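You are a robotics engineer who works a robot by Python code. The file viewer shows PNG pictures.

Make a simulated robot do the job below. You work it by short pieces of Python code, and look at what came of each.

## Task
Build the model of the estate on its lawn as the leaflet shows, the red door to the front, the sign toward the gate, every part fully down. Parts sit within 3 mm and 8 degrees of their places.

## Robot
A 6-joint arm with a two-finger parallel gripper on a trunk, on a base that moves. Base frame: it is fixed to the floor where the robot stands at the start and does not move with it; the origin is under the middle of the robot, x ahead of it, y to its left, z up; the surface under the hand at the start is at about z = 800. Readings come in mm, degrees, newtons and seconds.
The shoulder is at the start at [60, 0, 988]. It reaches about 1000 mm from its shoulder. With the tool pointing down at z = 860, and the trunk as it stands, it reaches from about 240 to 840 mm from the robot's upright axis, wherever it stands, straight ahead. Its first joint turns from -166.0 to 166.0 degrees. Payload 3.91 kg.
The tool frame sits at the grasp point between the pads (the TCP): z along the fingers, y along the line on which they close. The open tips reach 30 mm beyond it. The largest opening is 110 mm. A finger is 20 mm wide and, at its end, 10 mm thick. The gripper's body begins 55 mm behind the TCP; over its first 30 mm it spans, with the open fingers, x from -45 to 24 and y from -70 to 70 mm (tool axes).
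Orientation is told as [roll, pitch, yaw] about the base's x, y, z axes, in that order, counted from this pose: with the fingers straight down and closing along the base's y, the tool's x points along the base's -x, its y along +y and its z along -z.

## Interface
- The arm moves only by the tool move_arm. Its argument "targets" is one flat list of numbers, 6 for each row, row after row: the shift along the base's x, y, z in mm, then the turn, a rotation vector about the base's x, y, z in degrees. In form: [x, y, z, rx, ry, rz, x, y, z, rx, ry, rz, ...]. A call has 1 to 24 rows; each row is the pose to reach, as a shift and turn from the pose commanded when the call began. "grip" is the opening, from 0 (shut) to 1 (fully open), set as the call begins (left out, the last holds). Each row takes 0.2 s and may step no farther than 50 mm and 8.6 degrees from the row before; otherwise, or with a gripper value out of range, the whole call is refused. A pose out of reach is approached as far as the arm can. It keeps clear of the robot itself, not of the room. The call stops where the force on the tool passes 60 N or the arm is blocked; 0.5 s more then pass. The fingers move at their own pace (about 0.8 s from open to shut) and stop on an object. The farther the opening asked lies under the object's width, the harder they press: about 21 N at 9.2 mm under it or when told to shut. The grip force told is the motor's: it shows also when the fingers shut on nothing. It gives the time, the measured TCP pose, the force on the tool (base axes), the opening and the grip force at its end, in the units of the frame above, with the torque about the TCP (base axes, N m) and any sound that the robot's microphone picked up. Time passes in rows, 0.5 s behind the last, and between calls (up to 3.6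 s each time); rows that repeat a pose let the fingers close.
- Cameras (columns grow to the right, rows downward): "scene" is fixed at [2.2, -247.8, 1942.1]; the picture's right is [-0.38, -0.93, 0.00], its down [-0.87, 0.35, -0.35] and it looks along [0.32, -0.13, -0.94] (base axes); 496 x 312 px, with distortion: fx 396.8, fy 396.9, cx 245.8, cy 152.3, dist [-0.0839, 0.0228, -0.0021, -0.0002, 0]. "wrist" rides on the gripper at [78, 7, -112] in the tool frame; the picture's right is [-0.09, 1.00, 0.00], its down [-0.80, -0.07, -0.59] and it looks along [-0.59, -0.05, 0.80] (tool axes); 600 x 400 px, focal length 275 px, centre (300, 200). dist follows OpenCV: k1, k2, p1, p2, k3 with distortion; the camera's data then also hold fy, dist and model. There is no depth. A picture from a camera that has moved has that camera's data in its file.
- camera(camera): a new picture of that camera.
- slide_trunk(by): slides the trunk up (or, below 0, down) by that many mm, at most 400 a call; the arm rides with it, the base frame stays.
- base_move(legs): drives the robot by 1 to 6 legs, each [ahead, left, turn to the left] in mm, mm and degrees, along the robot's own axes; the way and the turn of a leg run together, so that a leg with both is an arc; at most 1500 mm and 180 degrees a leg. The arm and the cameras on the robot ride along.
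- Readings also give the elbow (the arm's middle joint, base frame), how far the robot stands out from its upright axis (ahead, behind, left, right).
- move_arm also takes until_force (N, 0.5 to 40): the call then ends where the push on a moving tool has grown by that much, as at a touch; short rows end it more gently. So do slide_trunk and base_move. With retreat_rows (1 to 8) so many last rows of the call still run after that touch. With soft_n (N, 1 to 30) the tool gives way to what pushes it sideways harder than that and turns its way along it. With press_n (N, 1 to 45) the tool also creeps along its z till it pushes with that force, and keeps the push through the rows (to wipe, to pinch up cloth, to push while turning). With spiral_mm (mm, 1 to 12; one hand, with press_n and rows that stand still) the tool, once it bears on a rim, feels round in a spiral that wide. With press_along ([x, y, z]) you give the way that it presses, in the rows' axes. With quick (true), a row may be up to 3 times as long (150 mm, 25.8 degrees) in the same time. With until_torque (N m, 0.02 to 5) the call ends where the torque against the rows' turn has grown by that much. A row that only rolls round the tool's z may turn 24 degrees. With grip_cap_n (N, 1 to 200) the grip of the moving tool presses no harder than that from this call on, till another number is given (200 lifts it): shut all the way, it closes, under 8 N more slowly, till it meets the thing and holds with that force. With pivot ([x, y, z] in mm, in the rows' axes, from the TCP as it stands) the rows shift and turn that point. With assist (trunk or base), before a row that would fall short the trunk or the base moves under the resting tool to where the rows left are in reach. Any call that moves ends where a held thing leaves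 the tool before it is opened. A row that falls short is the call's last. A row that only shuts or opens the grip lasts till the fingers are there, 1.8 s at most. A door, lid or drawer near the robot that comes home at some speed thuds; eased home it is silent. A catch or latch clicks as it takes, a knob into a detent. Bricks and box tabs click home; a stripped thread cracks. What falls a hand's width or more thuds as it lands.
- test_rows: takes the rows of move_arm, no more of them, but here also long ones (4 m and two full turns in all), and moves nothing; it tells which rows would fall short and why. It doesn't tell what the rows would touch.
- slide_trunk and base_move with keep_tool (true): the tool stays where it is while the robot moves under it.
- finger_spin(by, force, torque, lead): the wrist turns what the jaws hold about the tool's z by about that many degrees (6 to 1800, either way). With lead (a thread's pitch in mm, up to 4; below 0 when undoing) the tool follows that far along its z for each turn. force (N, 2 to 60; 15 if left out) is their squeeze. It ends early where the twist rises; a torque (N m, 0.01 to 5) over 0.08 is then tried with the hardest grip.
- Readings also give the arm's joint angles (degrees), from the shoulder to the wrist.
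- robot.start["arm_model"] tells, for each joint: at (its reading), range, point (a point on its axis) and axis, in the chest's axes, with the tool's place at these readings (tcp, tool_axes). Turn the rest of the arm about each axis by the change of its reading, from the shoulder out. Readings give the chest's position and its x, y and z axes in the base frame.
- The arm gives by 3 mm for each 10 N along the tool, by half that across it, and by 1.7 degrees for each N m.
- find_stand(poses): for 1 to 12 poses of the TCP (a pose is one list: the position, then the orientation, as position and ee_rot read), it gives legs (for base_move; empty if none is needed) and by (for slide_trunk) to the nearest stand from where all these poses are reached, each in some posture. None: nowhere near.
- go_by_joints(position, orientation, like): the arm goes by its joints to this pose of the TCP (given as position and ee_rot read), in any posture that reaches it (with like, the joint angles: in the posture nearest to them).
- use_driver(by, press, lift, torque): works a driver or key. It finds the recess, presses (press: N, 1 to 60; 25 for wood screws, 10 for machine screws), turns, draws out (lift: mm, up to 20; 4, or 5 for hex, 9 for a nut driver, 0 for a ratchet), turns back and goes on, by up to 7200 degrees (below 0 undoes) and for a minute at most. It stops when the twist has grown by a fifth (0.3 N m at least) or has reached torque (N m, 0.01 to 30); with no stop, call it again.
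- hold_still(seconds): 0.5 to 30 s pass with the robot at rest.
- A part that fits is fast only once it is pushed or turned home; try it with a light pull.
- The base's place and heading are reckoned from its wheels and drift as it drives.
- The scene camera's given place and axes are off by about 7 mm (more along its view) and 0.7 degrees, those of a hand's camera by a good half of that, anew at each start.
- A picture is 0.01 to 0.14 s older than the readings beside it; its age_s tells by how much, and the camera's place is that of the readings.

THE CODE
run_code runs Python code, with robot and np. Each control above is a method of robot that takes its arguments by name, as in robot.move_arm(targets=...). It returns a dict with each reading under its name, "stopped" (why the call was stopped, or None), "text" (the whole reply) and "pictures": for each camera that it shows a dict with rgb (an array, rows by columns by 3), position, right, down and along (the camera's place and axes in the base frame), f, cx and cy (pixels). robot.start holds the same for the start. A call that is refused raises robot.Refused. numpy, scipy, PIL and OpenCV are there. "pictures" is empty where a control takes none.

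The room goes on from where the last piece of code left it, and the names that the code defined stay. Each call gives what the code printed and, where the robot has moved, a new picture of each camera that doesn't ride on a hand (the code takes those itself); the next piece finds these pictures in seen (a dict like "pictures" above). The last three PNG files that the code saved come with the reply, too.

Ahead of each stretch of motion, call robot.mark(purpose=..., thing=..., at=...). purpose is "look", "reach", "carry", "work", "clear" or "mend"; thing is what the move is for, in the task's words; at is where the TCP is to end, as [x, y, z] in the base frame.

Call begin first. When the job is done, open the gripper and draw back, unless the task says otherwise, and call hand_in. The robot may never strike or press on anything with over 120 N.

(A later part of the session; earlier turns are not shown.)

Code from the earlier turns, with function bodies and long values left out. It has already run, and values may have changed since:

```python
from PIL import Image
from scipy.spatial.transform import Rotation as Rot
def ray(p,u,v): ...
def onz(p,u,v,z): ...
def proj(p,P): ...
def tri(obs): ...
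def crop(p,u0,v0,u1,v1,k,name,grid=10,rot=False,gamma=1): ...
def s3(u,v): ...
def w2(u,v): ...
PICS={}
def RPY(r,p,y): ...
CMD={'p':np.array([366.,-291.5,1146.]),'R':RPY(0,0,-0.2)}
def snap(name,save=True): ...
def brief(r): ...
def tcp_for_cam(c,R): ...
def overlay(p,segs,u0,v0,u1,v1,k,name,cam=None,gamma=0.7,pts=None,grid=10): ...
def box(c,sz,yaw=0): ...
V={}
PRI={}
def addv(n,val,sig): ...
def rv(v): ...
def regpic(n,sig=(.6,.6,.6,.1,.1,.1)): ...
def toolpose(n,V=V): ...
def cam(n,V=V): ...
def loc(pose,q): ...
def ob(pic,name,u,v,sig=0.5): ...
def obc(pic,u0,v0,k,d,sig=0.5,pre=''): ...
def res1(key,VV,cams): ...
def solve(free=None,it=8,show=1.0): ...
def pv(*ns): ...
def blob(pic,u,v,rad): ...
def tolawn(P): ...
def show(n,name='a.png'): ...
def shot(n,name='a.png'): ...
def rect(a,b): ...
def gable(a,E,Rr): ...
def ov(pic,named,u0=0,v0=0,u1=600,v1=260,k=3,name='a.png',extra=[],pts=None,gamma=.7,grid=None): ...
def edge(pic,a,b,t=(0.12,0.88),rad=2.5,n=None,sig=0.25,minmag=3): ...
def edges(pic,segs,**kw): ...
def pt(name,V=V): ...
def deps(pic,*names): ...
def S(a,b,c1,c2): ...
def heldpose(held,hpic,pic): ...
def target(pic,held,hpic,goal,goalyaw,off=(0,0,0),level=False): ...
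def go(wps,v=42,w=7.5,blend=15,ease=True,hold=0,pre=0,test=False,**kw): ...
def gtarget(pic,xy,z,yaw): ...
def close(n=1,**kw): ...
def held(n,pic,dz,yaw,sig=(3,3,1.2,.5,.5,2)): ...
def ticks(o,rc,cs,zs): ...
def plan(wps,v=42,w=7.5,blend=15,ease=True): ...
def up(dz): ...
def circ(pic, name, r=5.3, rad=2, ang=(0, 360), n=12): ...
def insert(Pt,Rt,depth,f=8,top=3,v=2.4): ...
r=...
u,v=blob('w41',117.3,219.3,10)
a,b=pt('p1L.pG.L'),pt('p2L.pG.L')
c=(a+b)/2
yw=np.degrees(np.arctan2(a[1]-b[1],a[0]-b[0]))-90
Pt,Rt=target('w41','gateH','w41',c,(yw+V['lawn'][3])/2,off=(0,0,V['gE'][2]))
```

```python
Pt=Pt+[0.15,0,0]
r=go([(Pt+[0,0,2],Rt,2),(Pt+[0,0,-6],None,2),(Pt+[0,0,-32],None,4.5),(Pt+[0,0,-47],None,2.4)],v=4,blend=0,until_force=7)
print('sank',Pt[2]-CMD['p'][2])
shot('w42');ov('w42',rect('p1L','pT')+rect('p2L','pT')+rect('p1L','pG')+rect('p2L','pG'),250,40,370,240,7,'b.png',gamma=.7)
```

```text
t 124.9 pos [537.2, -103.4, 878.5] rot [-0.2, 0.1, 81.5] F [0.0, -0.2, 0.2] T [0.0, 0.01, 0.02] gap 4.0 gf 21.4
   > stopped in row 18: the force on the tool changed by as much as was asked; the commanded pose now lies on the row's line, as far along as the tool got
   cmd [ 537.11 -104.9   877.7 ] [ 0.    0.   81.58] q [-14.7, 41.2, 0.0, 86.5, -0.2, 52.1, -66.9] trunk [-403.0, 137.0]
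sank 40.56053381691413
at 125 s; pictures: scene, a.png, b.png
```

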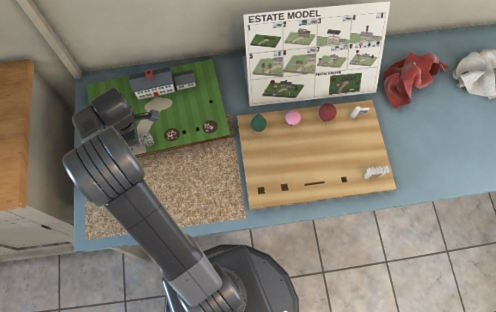

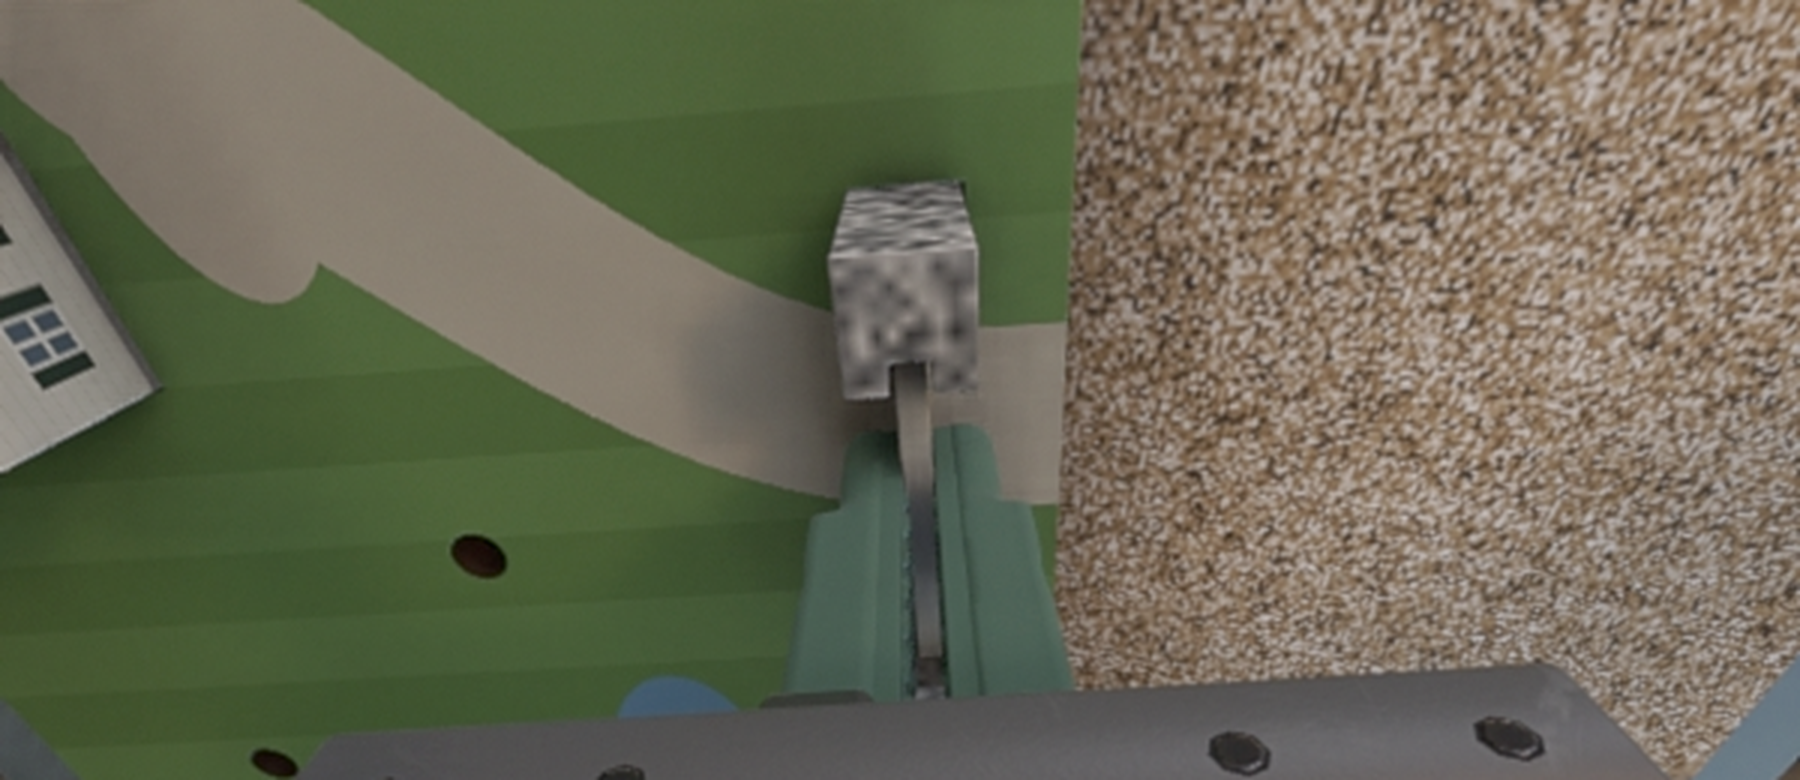

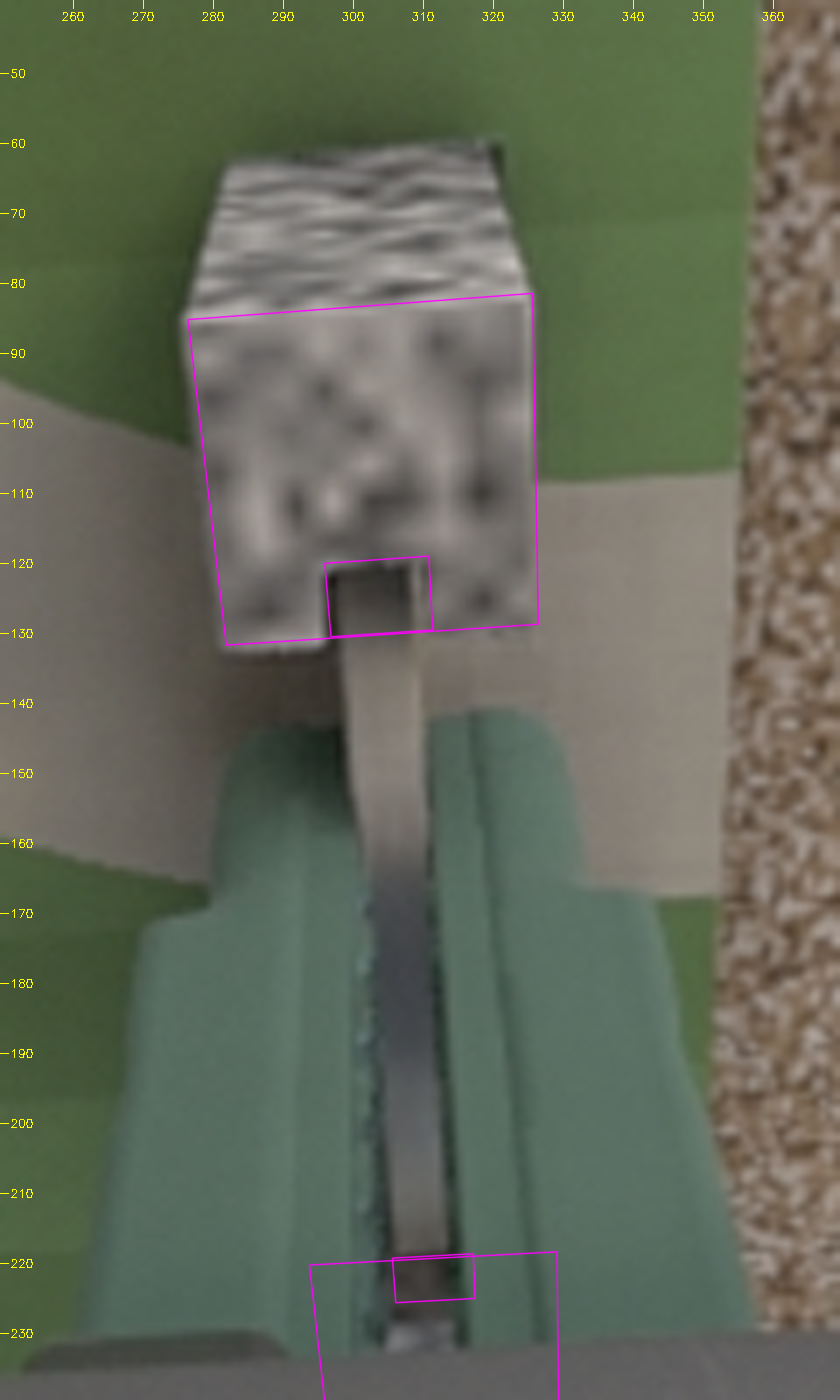

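```python
robot.mark(purpose='clear',thing='the gate',at=[537,-105,925])
r=go([(up(47),None)],grip=32/110,pre=1,v=30)
shot('w43')
def multi(items,name):
    ims=[]
    for it in items:
        pic,u0,v0,u1,v1,k=it[:6]
        ov(pic,it[6] if len(it)>6 else [],u0,v0,u1,v1,k,'/tmp/_t.bmp',gamma=.9,pts=it[7] if len(it)>7 else None);ims.append(np.array(Image.open('/tmp/_t.bmp')))
    H=max(i.shape[0] for i in ims);print('x offsets',np.cumsum([0]+[i.shape[1] for i in ims]))
    Image.fromarray(np.concatenate([np.pad(i,((0,H-i.shape[0]),(0,0),(0,0))) for i in ims],1)).save(name)
multi([('w3',230,175,280,230,10),('w12',440,100,500,180,10),('w24',515,155,595,250,9)],'b.png')
multi([('w3',130,0,230,60,8),('w12',240,140,290,220,10),('w24',290,175,330,240,10)],'c.png')
```

```text
t 127.3 pos [536.3, -104.7, 926.0] rot [-0.2, 0.1, 81.5] F [-0.4, -0.1, 0.9] T [0.0, -0.02, -0.01] gap 32.1 gf 0.0
   cmd [ 537.11 -104.9   924.7 ] [ 0.    0.   81.58] q [-14.7, 36.9, 0.0, 84.4, -0.2, 58.7, -66.9] trunk [-403.0, 137.0]
x offsets [   0  500 1100 1820]
x offsets [   0  800 1300 1700]
at 127 s; pictures: scene, a.png, b.png, c.png
```

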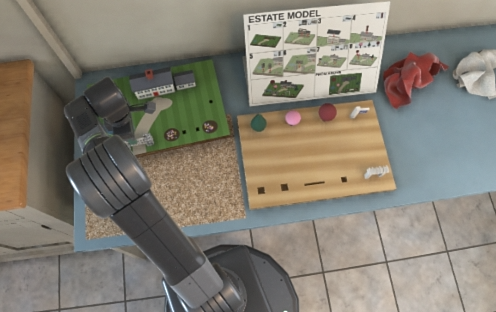

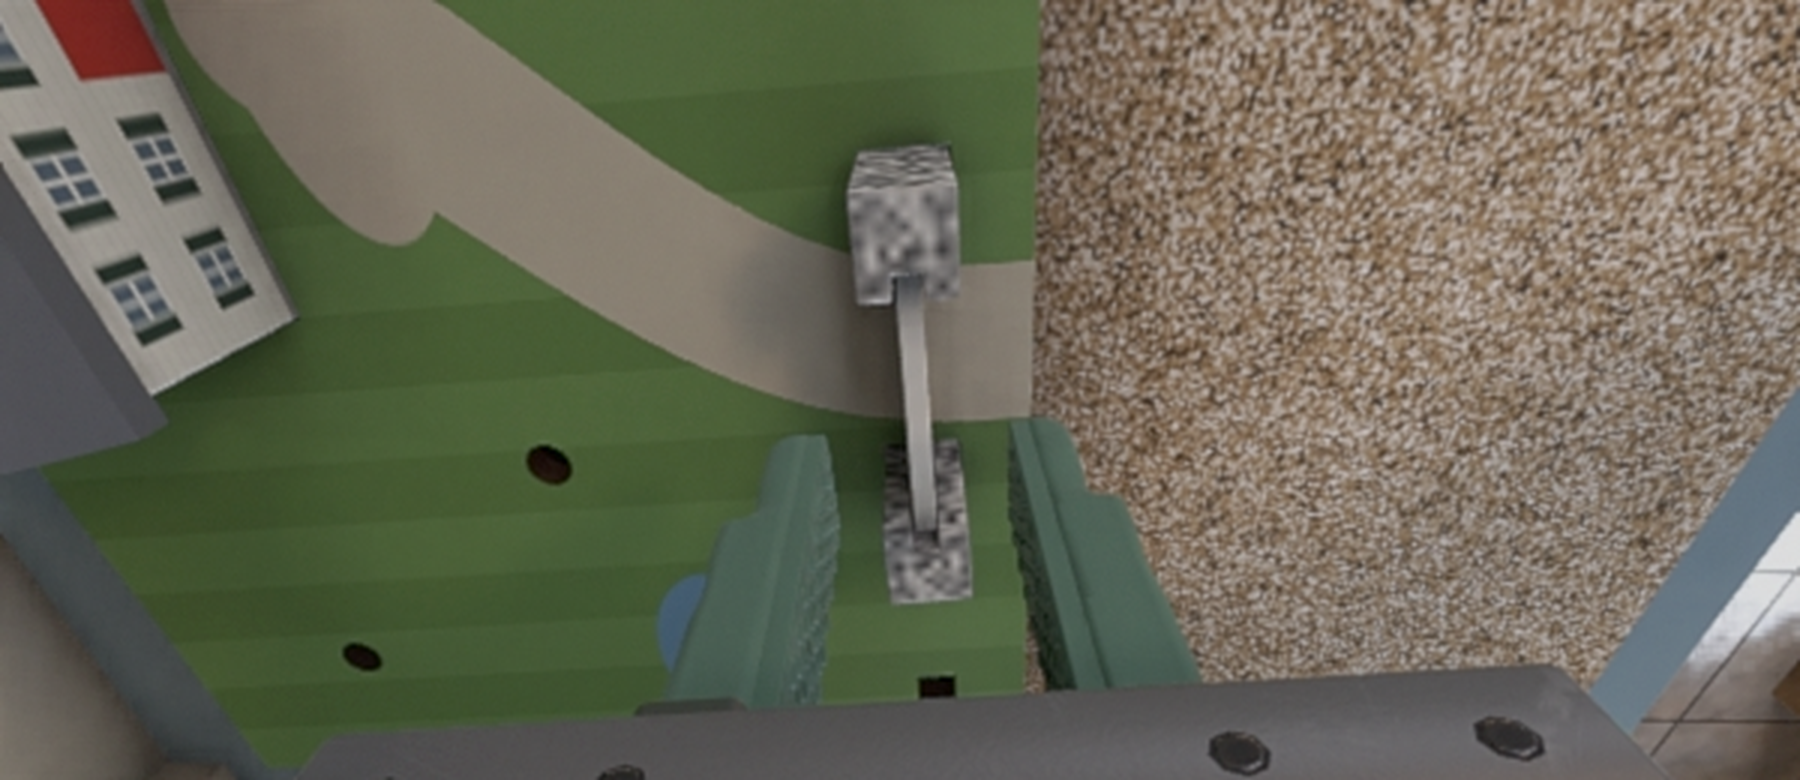

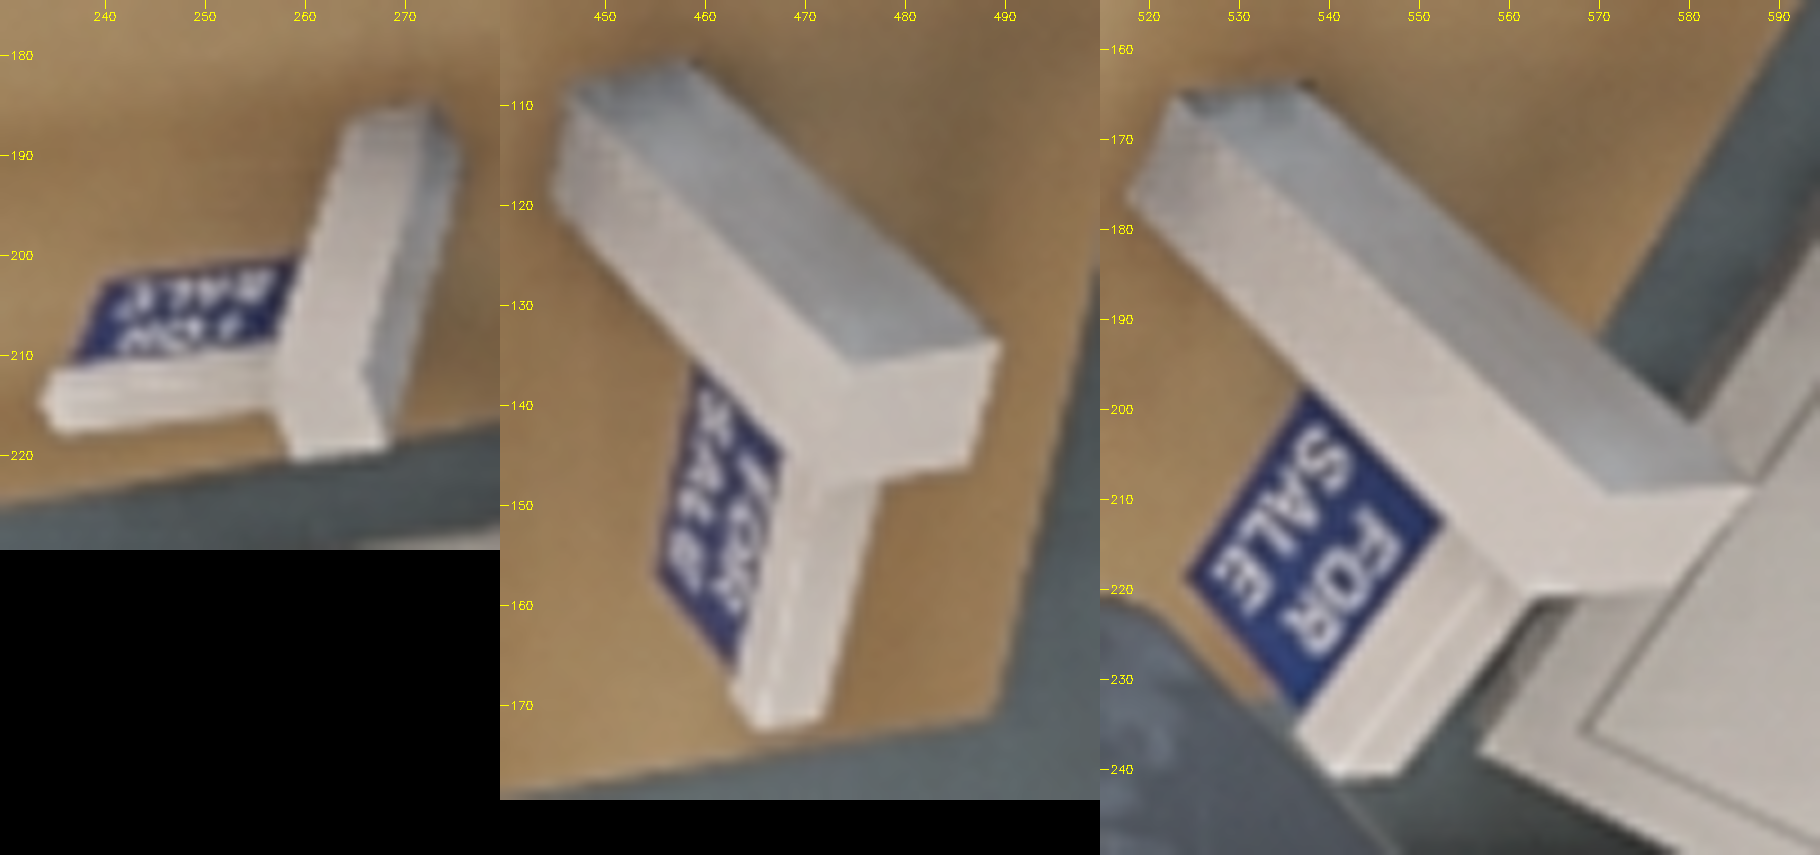

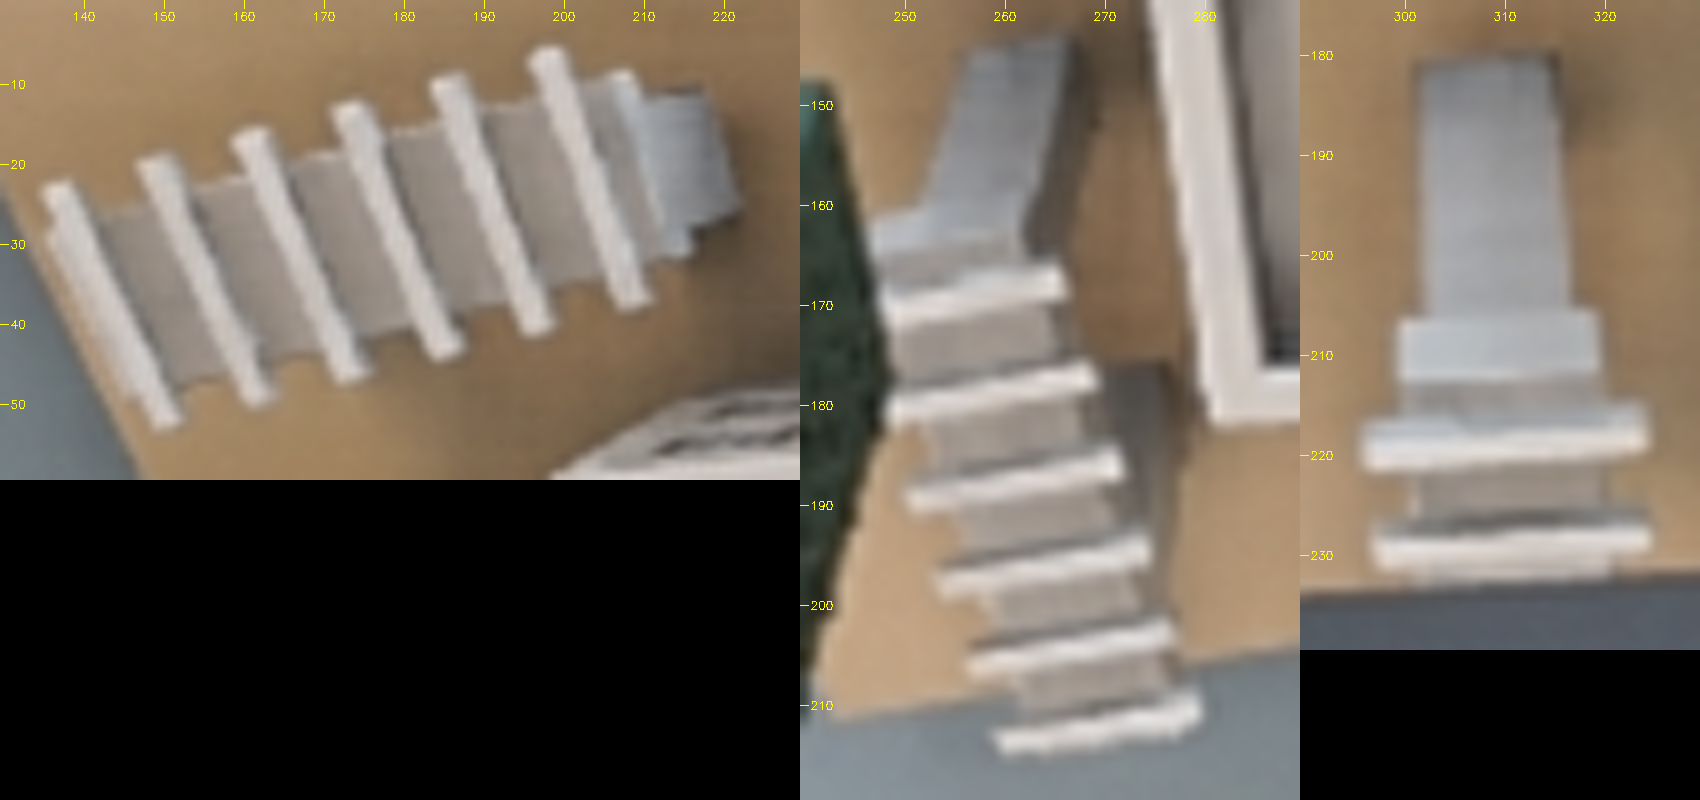

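```python
addv('sign',[376,-758,-14.5],[20,20,.4]);addv('nT',[12,12,58],[2,2,15]);addv('nB',[12.3,12.3,0],[2,2,1e-6])
def sh(d,dx): return {k:(x-dx,y) for k,(x,y) in d.items()}
obc('w3',230,175,10,{'nT.BL':(391,447),'nT.BR':(292,463),'nB.FL':(426,101),'nB.FR':(346,118),'nB.BL':(463,153)},.7,pre='sign.')
obc('w12',440,100,10,sh({'nT.BL':(1003,341),'nT.BR':(969,466),'nT.FL':(853,366),'nB.FL':(570,85),'nB.BL':(695,59),'nB.FR':(549,203)},500),.7,pre='sign.')
obc('w24',515,155,9,sh({'nT.BL':(1757,482),'nT.BR':(1678,588),'nT.FL':(1610,497),'nT.FR':(1535,598),'nB.FL':(1172,95),'nB.BL':(1303,83),'nB.FR':(1125,199)},1100),.7,pre='sign.')
addv('arb',[180,-725,-14.5],[20,20,.4]);addv('aS',[20,57,55],[3,5,15]);addv('aT',[14,64,52],[3,5,15]);addv('aB',[12.3,52.3,0],[1,1,1e-6])
obc('w3',130,0,8,{'aS.FL':(563,44),'aS.BL':(653,303),'aS.FR':(41,187),'aS.BR':(156,432),'aB.FL':(706,86),'aB.BL':(745,209),'aT.FL':(617,71)},.7,pre='arb.')
obc('w12',240,140,10,sh({'aS.FR':(1000,756),'aS.BR':(1200,722),'aB.FL':(968,46),'aB.BL':(1077,35),'aT.FL':(874,255),'aT.BL':(1022,229)},800),.7,pre='arb.')
obc('w24',290,175,10,sh({'aB.FL':(1415,62),'aB.BL':(1558,51),'aT.FL':(1397,383),'aT.BL':(1602,372),'aS.FL':(1362,441),'aS.BL':(1648,423)},1300),.7,pre='arb.')
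for pic,d in {'w42':dict(sPink=(479,556,13)),'w43':dict(sPink=(549,464,11),sRed=(362,656,10))}.items():
    for n,(x,y,rd) in d.items():
        u,v=blob(pic,x/3-.3,y/3-.3,rd);ob(pic,f'lawn.{n}.C',u,v,.3)
solve(show=1.8);pv('sign','nT','nB','arb','aS','aT','aB')
c=V['sign'];zt=V['tray'][2]+V['nT'][2]
robot.mark(purpose='reach',thing='the sign',at=[float(c[0]),float(c[1]),float(zt+10)])
wp=[([430,-400,975],(0,0,78)),([c[0]+2,c[1]+20,975],(0,0,c[2]+90)),([c[0]+.5,c[1],zt+50],None,28)]
go(wp,blend=14,v=45,test=True)
```

```text
rms 0.622138398513948
   ('w3', 'sign.nB.FR') [-2.92  0.19]
   ('w12', 'sign.nB.BL') [-1.88  1.58]
   ('w12', 'sign.nB.FR') [0.07 4.42]
   ('w24', 'sign.nB.BL') [-3.26  1.17]
   ('w24', 'sign.nB.FR') [-2.46  4.13]
sign [ 376.7  -758.95  -14.76] +- [0.43 0.51 0.38]
nT [11.5  11.37 59.01] +- [0.41 0.46 0.44]
nB [10.52 16.15  0.  ] +- [0.6  0.67 0.  ]
arb [ 180.37 -725.    -14.72] +- [0.34 0.51 0.25]
aS [21.92 55.28 56.06] +- [0.37 0.49 0.77]
aT [15.56 61.24 52.94] +- [0.51 1.49 1.11]
aB [12.63 51.97  0.  ] +- [0.47 0.81 0.  ]
19 every row is in reach
at 127 s; pictures: scene
```

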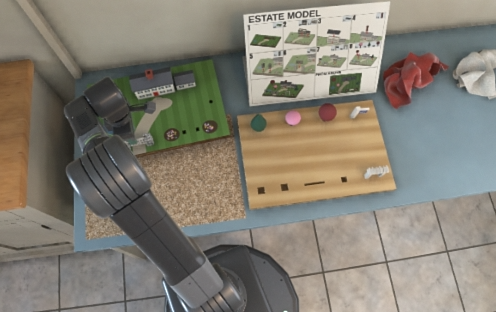

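```python
addv('sign',[376,-758,V['tray'][2],0,0,-14.5],[20,20,.2,5,5,1.]);addv('nT',[12,12,58],[2,2,15]);addv('nB',[12.3,12.3,0],[2,2,1e-6])
solve(show=1.8);pv('sign','nT','nB','arb','aS','aT','aB','he')
def M6(n): h=V[n];return rv(h[3:]*[1,1,0])@rv([0,0,h[5]])
print(Rot.from_matrix(M6('sign')).as_euler('xyz',degrees=True),pt('sign.nT.C'))
```

```text
rms 0.5166681770773535
   ('w3', 'sign.nB.BL') [-0.16  1.86]
sign [ 378.25 -756.45  815.32    4.39   -1.25  -13.87] +- [0.5  0.54 0.2  0.89 0.64 0.82]
nT [11.68 12.13 57.99] +- [0.41 0.46 0.83]
nB [11.95 12.85  0.  ] +- [0.51 0.55 0.  ]
arb [ 180.4  -724.94  -14.7 ] +- [0.34 0.5  0.25]
aS [21.91 55.31 55.97] +- [0.37 0.49 0.78]
aT [15.53 61.08 52.72] +- [0.51 1.49 1.12]
aB [12.62 52.11  0.  ] +- [0.47 0.81 0.  ]
he [-4.16 -4.75  3.28  0.07  0.02 -0.35] +- [0.27 0.19 0.48 0.05 0.06 0.05]
[  4.56  -0.16 -13.88] [ 376.99 -760.89  873.13]
at 127 s; pictures: none, as the robot has not moved
```

```python
Rs=RPY(4.5,0,-14.5);Rg=Rs*RPY(0,0,90);ax=Rs.apply([0,0,1]);top=pt('sign.nT.C')
wp=[([430,-400,975],(0,0,78)),(top+ax*102+[2,20,0],Rg),(top+ax*50+[.5,0,0],None,28)]
r=go(wp,blend=14,v=45)
shot('w44');ov('w44',rect('sign','nT')+rect('sign','nB'),250,60,370,180,9,'b.png',gamma=.9)
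```

```text
t 132.2 pos [373.6, -764.4, 923.5] rot [0.3, -4.5, 75.3] F [0.2, -0.9, -0.7] T [0.0, 0.04, 0.0] gap 32.1 gf 0.1
   cmd [ 376.51 -764.69  922.98] [ 0.  -4.5 75.5] q [55.7, 60.2, 0.0, 39.6, 3.3, 83.2, -131.8] trunk [-403.0, 137.0]
at 132 s; pictures: scene, a.png, b.png
```

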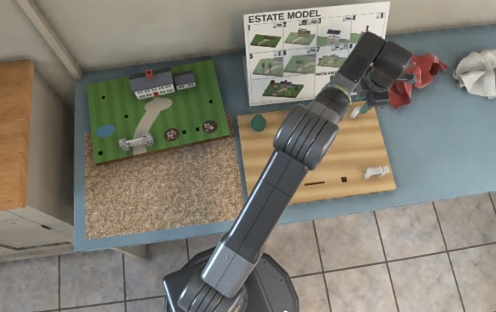

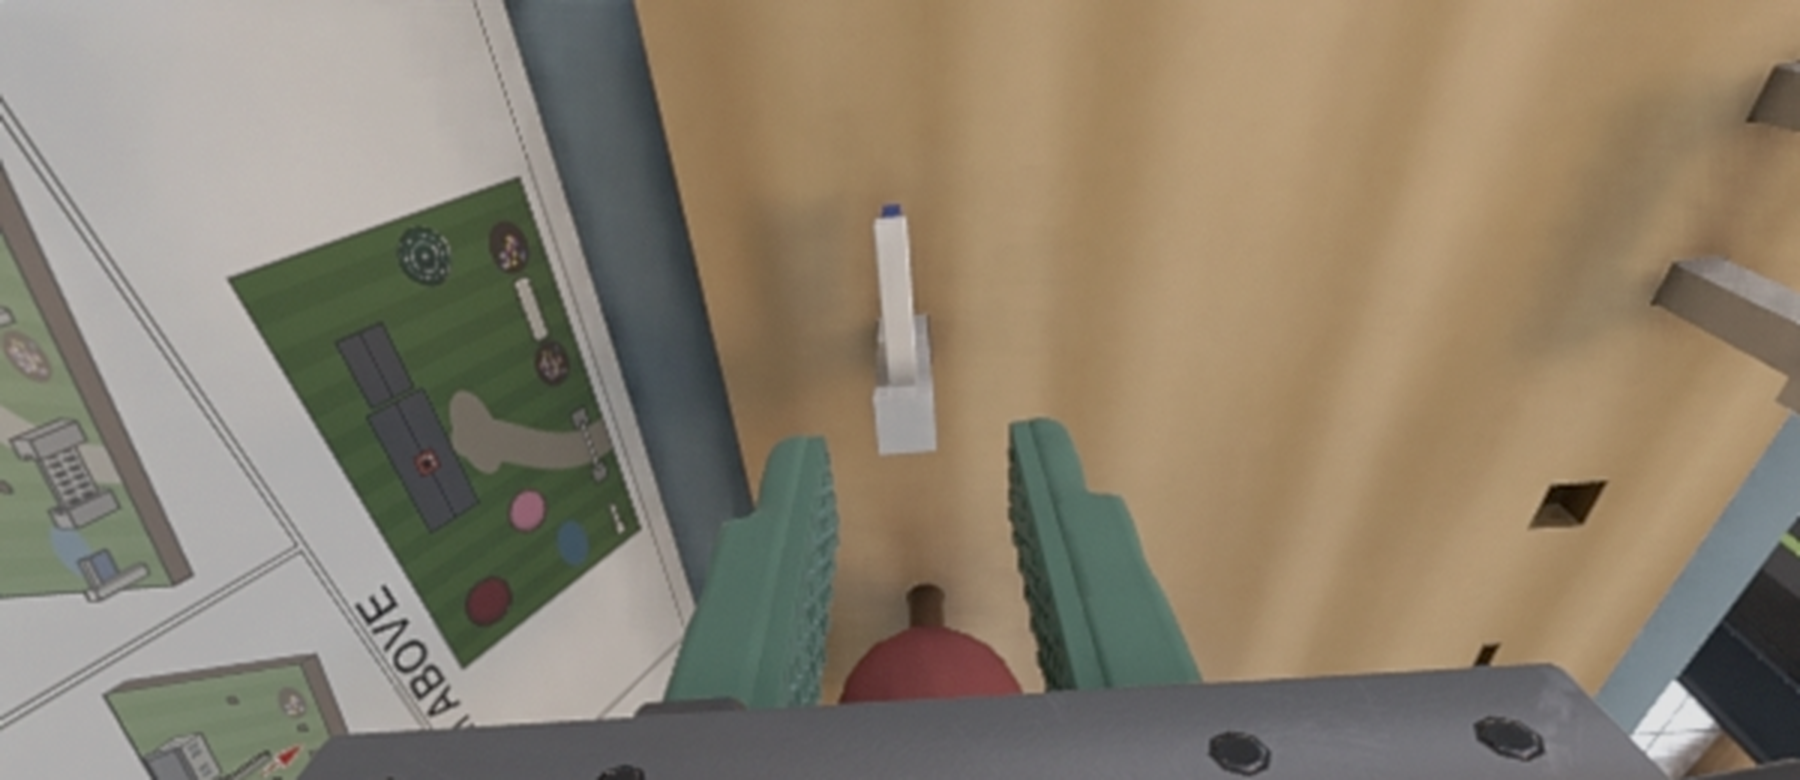

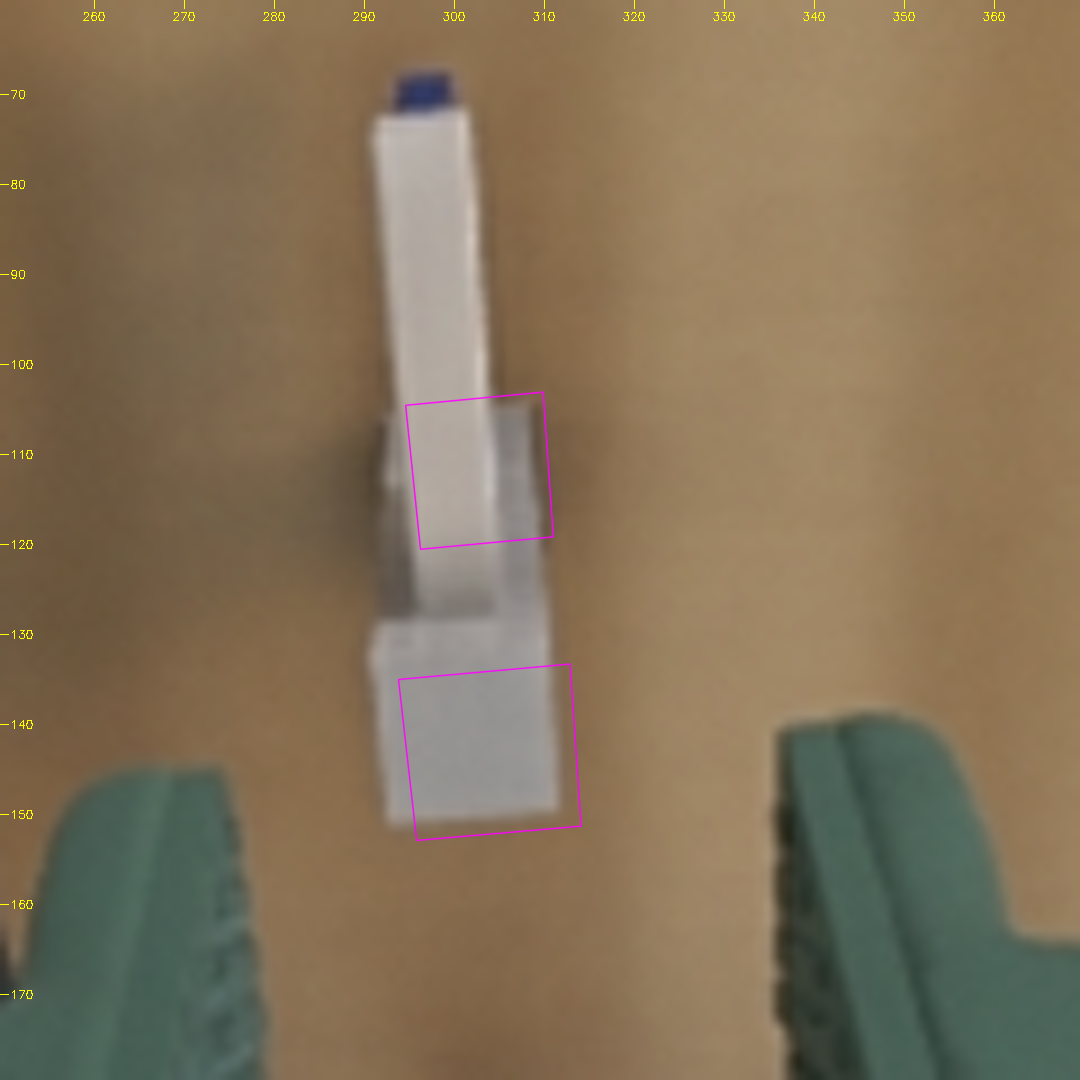

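```python
PRI['d_w44'][1][:3]=1.
obc('w44',250,60,9,{'nT.BL':(387,827),'nT.FL':(561,811),'nT.BR':(368,661),'nB.FR':(544,403),'nB.BR':(385,413)},.5,pre='sign.')
addv('cS',[17,17,0],[1,1,1e-6])
obc('w44',0,0,3,{'chim.cS.BR':(1552,484),'chim.cS.FR':(1607,480),'chim.cS.FL':(1583,526),'chim.cS.BL':(1529,530),'arb.aB.BL':(1652,303),'arb.aB.BR':(1775,66)},.7)
solve(show=1.8)
edges('w44',[S('sign','nT','FL','BL'),S('sign','nT','FL','FR'),S('sign','nT','BL','BR')],rad=1.5,t=(.2,.8))
solve(show=1.8);pv('sign','nT','nB','d_w44');print(Rot.from_matrix(M6('sign')).as_euler('xyz',degrees=True))
g=pt('sign.nT.C')+M6('sign')[:,2]*10
Pt=g+(PICS['w44']['cmd'][0]-toolpose('w44')[0])*.85;print(g,Pt)
r=go([(Pt,None)],v=20)
assert not r['stopped'] and abs(r['ft_force'][2])<3
r=close()
shot('w45');ov('w45',rect('sign','nT')+rect('sign','nB'),250,70,370,200,8,'b.png',gamma=.8)
```

```text
rms 0.5208528394963118
   ('w3', 'sign.nB.BL') [-0.08  2.15]
rms 0.5208945708352459
   ('w3', 'sign.nB.BL') [-0.1   2.18]
sign [ 378.41 -756.32  815.32    5.74   -0.66  -13.9 ] +- [0.4  0.42 0.19 0.31 0.26 0.63]
nT [12.19 12.2  56.84] +- [0.14 0.28 0.39]
nB [12.82 12.41  0.  ] +- [0.39 0.46 0.  ]
d_w44 [-0.61 -0.07  0.03 -0.04  0.02  0.03] +- [0.41 0.57 0.52 0.09 0.09 0.08]
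[  5.73   0.74 -13.87]
[ 377.65 -763.    881.82] [ 379.3  -763.27  881.63]
t 133.4 pos [379.3, -763.9, 882.8] rot [0.3, -4.5, 75.3] F [-1.1, 0.0, -0.3] T [0.01, 0.0, 0.01] gap 32.1 gf 0.0
   cmd [ 379.3  -763.27  881.63] [ 0.  -4.5 75.5] q [55.3, 62.5, 0.0, 41.7, 3.3, 78.8, -131.6] trunk [-403.0, 137.0]
t 134.1 pos [379.0, -764.4, 882.6] rot [0.4, -4.5, 75.3] F [-0.9, 0.4, 0.6] T [-0.01, 0.06, -0.03] gap 11.1 gf 20.8
   > mean force: [-0.3, -0.43, -0.04]
   cmd [ 379.3  -763.27  881.63] [ 0.  -4.5 75.5] q [55.3, 62.6, 0.0, 41.5, 3.2, 78.9, -131.6] trunk [-403.0, 137.0]
at 134 s; pictures: scene, a.png, b.png
```

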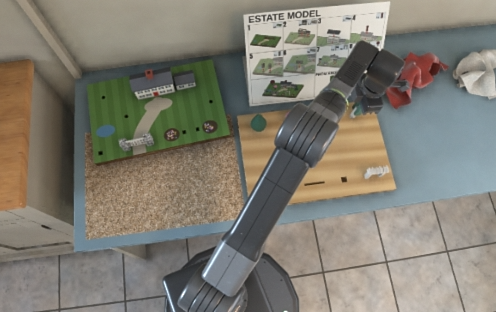

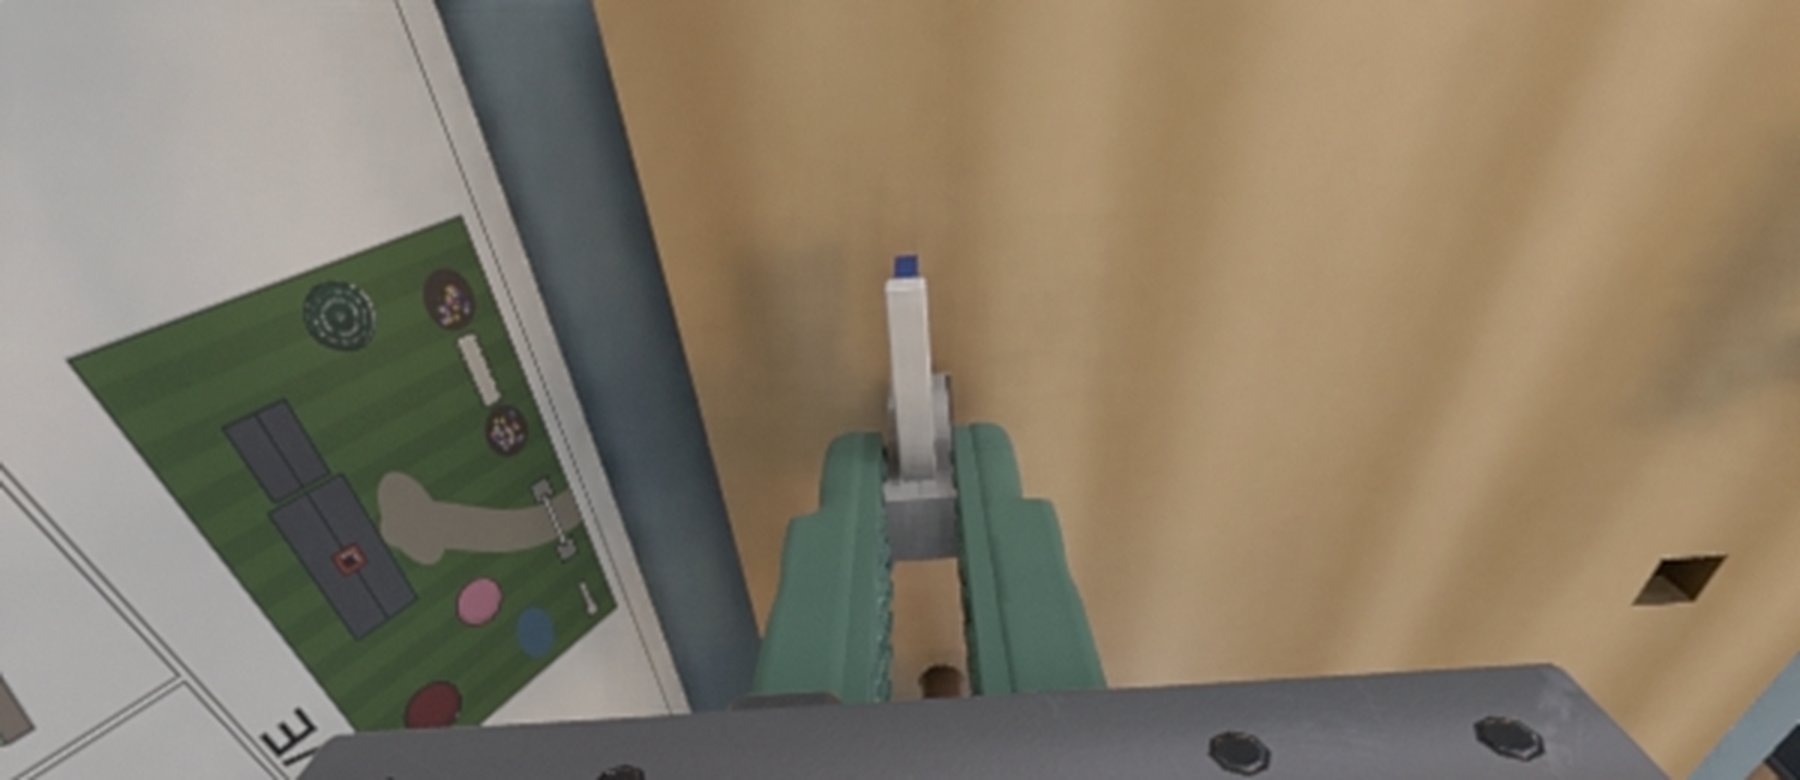

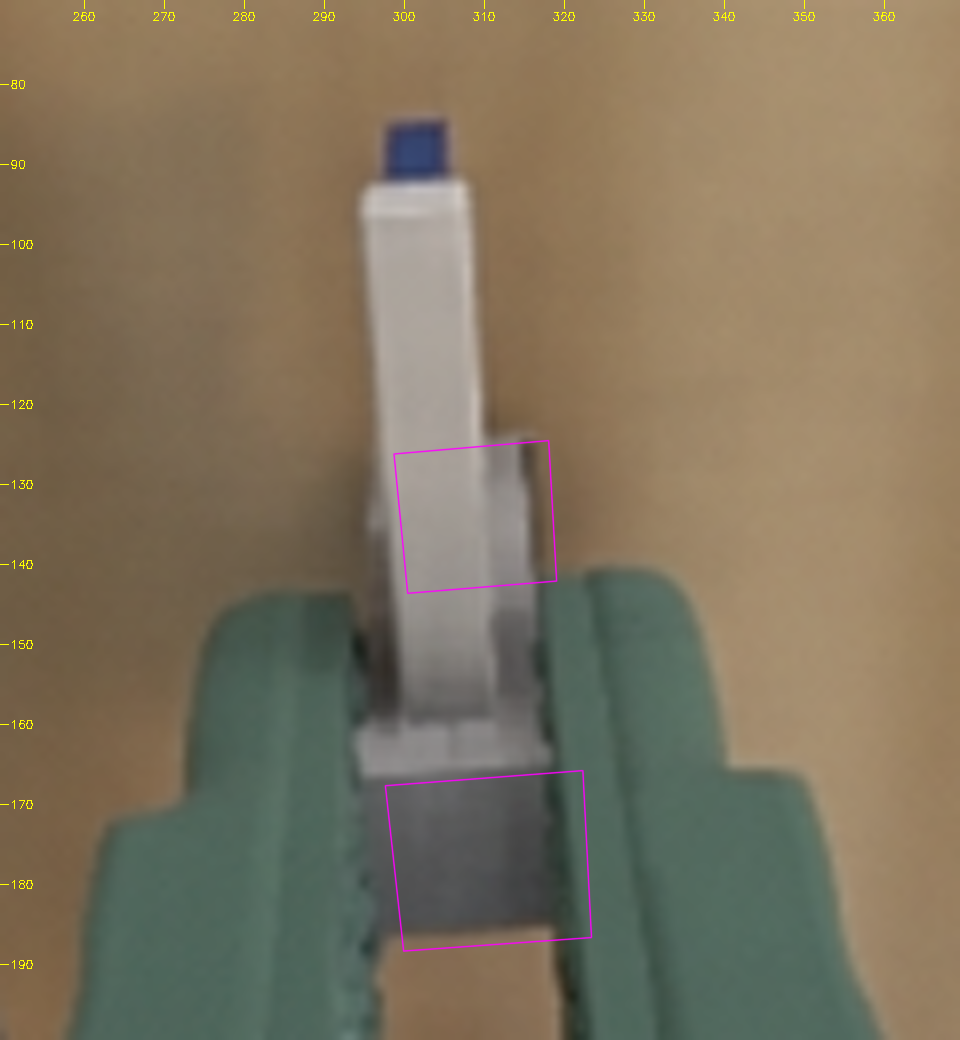

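```python
X,e=tri([(cam('S0'),*s3(77,620)),(cam('w0'),*w2(1168,192))]);print(X,e)
print(onz(cam('S0'),*s3(98,180),X[2]),onz(cam('w0'),*w2(1010,400),X[2]))
print('batten',onz(cam('S0'),*s3(240,230),800),'sign hole',pt('lawn.sSign.C'),'red',pt('lawn.sRed.C'))
```

```text
[449.22 237.29 889.07] [array([-0.1, -0.3]), array([ 0. , -0.7])]
[918.42 125.43 889.07] [614.22 196.21 889.07]
batten [863.23  14.85 800.  ] sign hole [555.36  12.61 824.77] red [738.88 -44.61 824.77]
at 134 s; pictures: none, as the robot has not moved
```

```python
c=pt('lawn.sSign.C')
robot.mark(purpose='carry',thing='the sign',at=[float(c[0]),float(c[1]),890])
Rf=RPY(0,1.2,81)
r=go([(CMD['p']+ax*22+[-.7,.5,0],None,11),([372,-755,1000],None),([c[0]-6,c[1]-25,1000],Rf),([c[0]+.5,c[1]+.5,915],None,32)],blend=14,v=48,test=True)
```

```text
Traceback (most recent call last):
  File "code64", line 5, in <module>
    r=go([(CMD['p']+ax*22+[-.7,.5,0],None,11),([372,-755,1000],None),([c[0]-6,c[1]-25,1000],Rf),([c[0]+.5,c[1]+.5,915],None,32)],blend=14,v=48,test=True)
  File "code22", line 8, in go
    print(len(rows),robot.test_rows(targets=[float(x) for x in rows.ravel()])['text']); return
                    ~~~~~~~~~~~~~~~^^^^^^^^^^^^^^^^^^^^^^^^^^^^^^^^^^^^^^^^^^
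Refused: targets must be a list of 6 to 144 entries
at 134 s; pictures: none, as the robot has not moved
```

```python
r=go([(CMD['p']+ax*22+[-.7,.5,0],None,11),([372,-752,1005],RPY(0,-3,76))],blend=12,v=42)
r=go([([c[0]-10,c[1]-40,985],Rf),([c[0]+.5,c[1]+.5,965],None,40),([c[0]+.5,c[1]+.5,915],None,28)],blend=14,v=47)
shot('w46');ov('w46',rect('lawn','sSign'),270,70,340,195,10,'b.png',gamma=.7)
```

```text
t 135.8 pos [370.2, -752.3, 1006.9] rot [0.0, -3.2, 75.7] F [0.1, 0.9, -0.5] T [0.01, 0.0, 0.03] gap 11.0 gf 20.6
   cmd [ 372. -752. 1005.] [ 0. -3. 76.] q [55.2, 54.2, 0.0, 38.0, 2.4, 89.8, -131.2] trunk [-403.0, 137.0]
t 141.1 pos [556.3, 13.9, 916.0] rot [0.1, 0.9, 80.7] F [-0.6, 0.0, -0.9] T [0.01, -0.04, 0.0] gap 11.0 gf 21.3
   cmd [555.86  13.11 915.  ] [ 0.   1.2 81. ] q [-26.4, 42.8, 0.0, 75.8, -0.8, 62.1, -54.2] trunk [-403.0, 137.0]
at 141 s; pictures: scene, a.png, b.png
```

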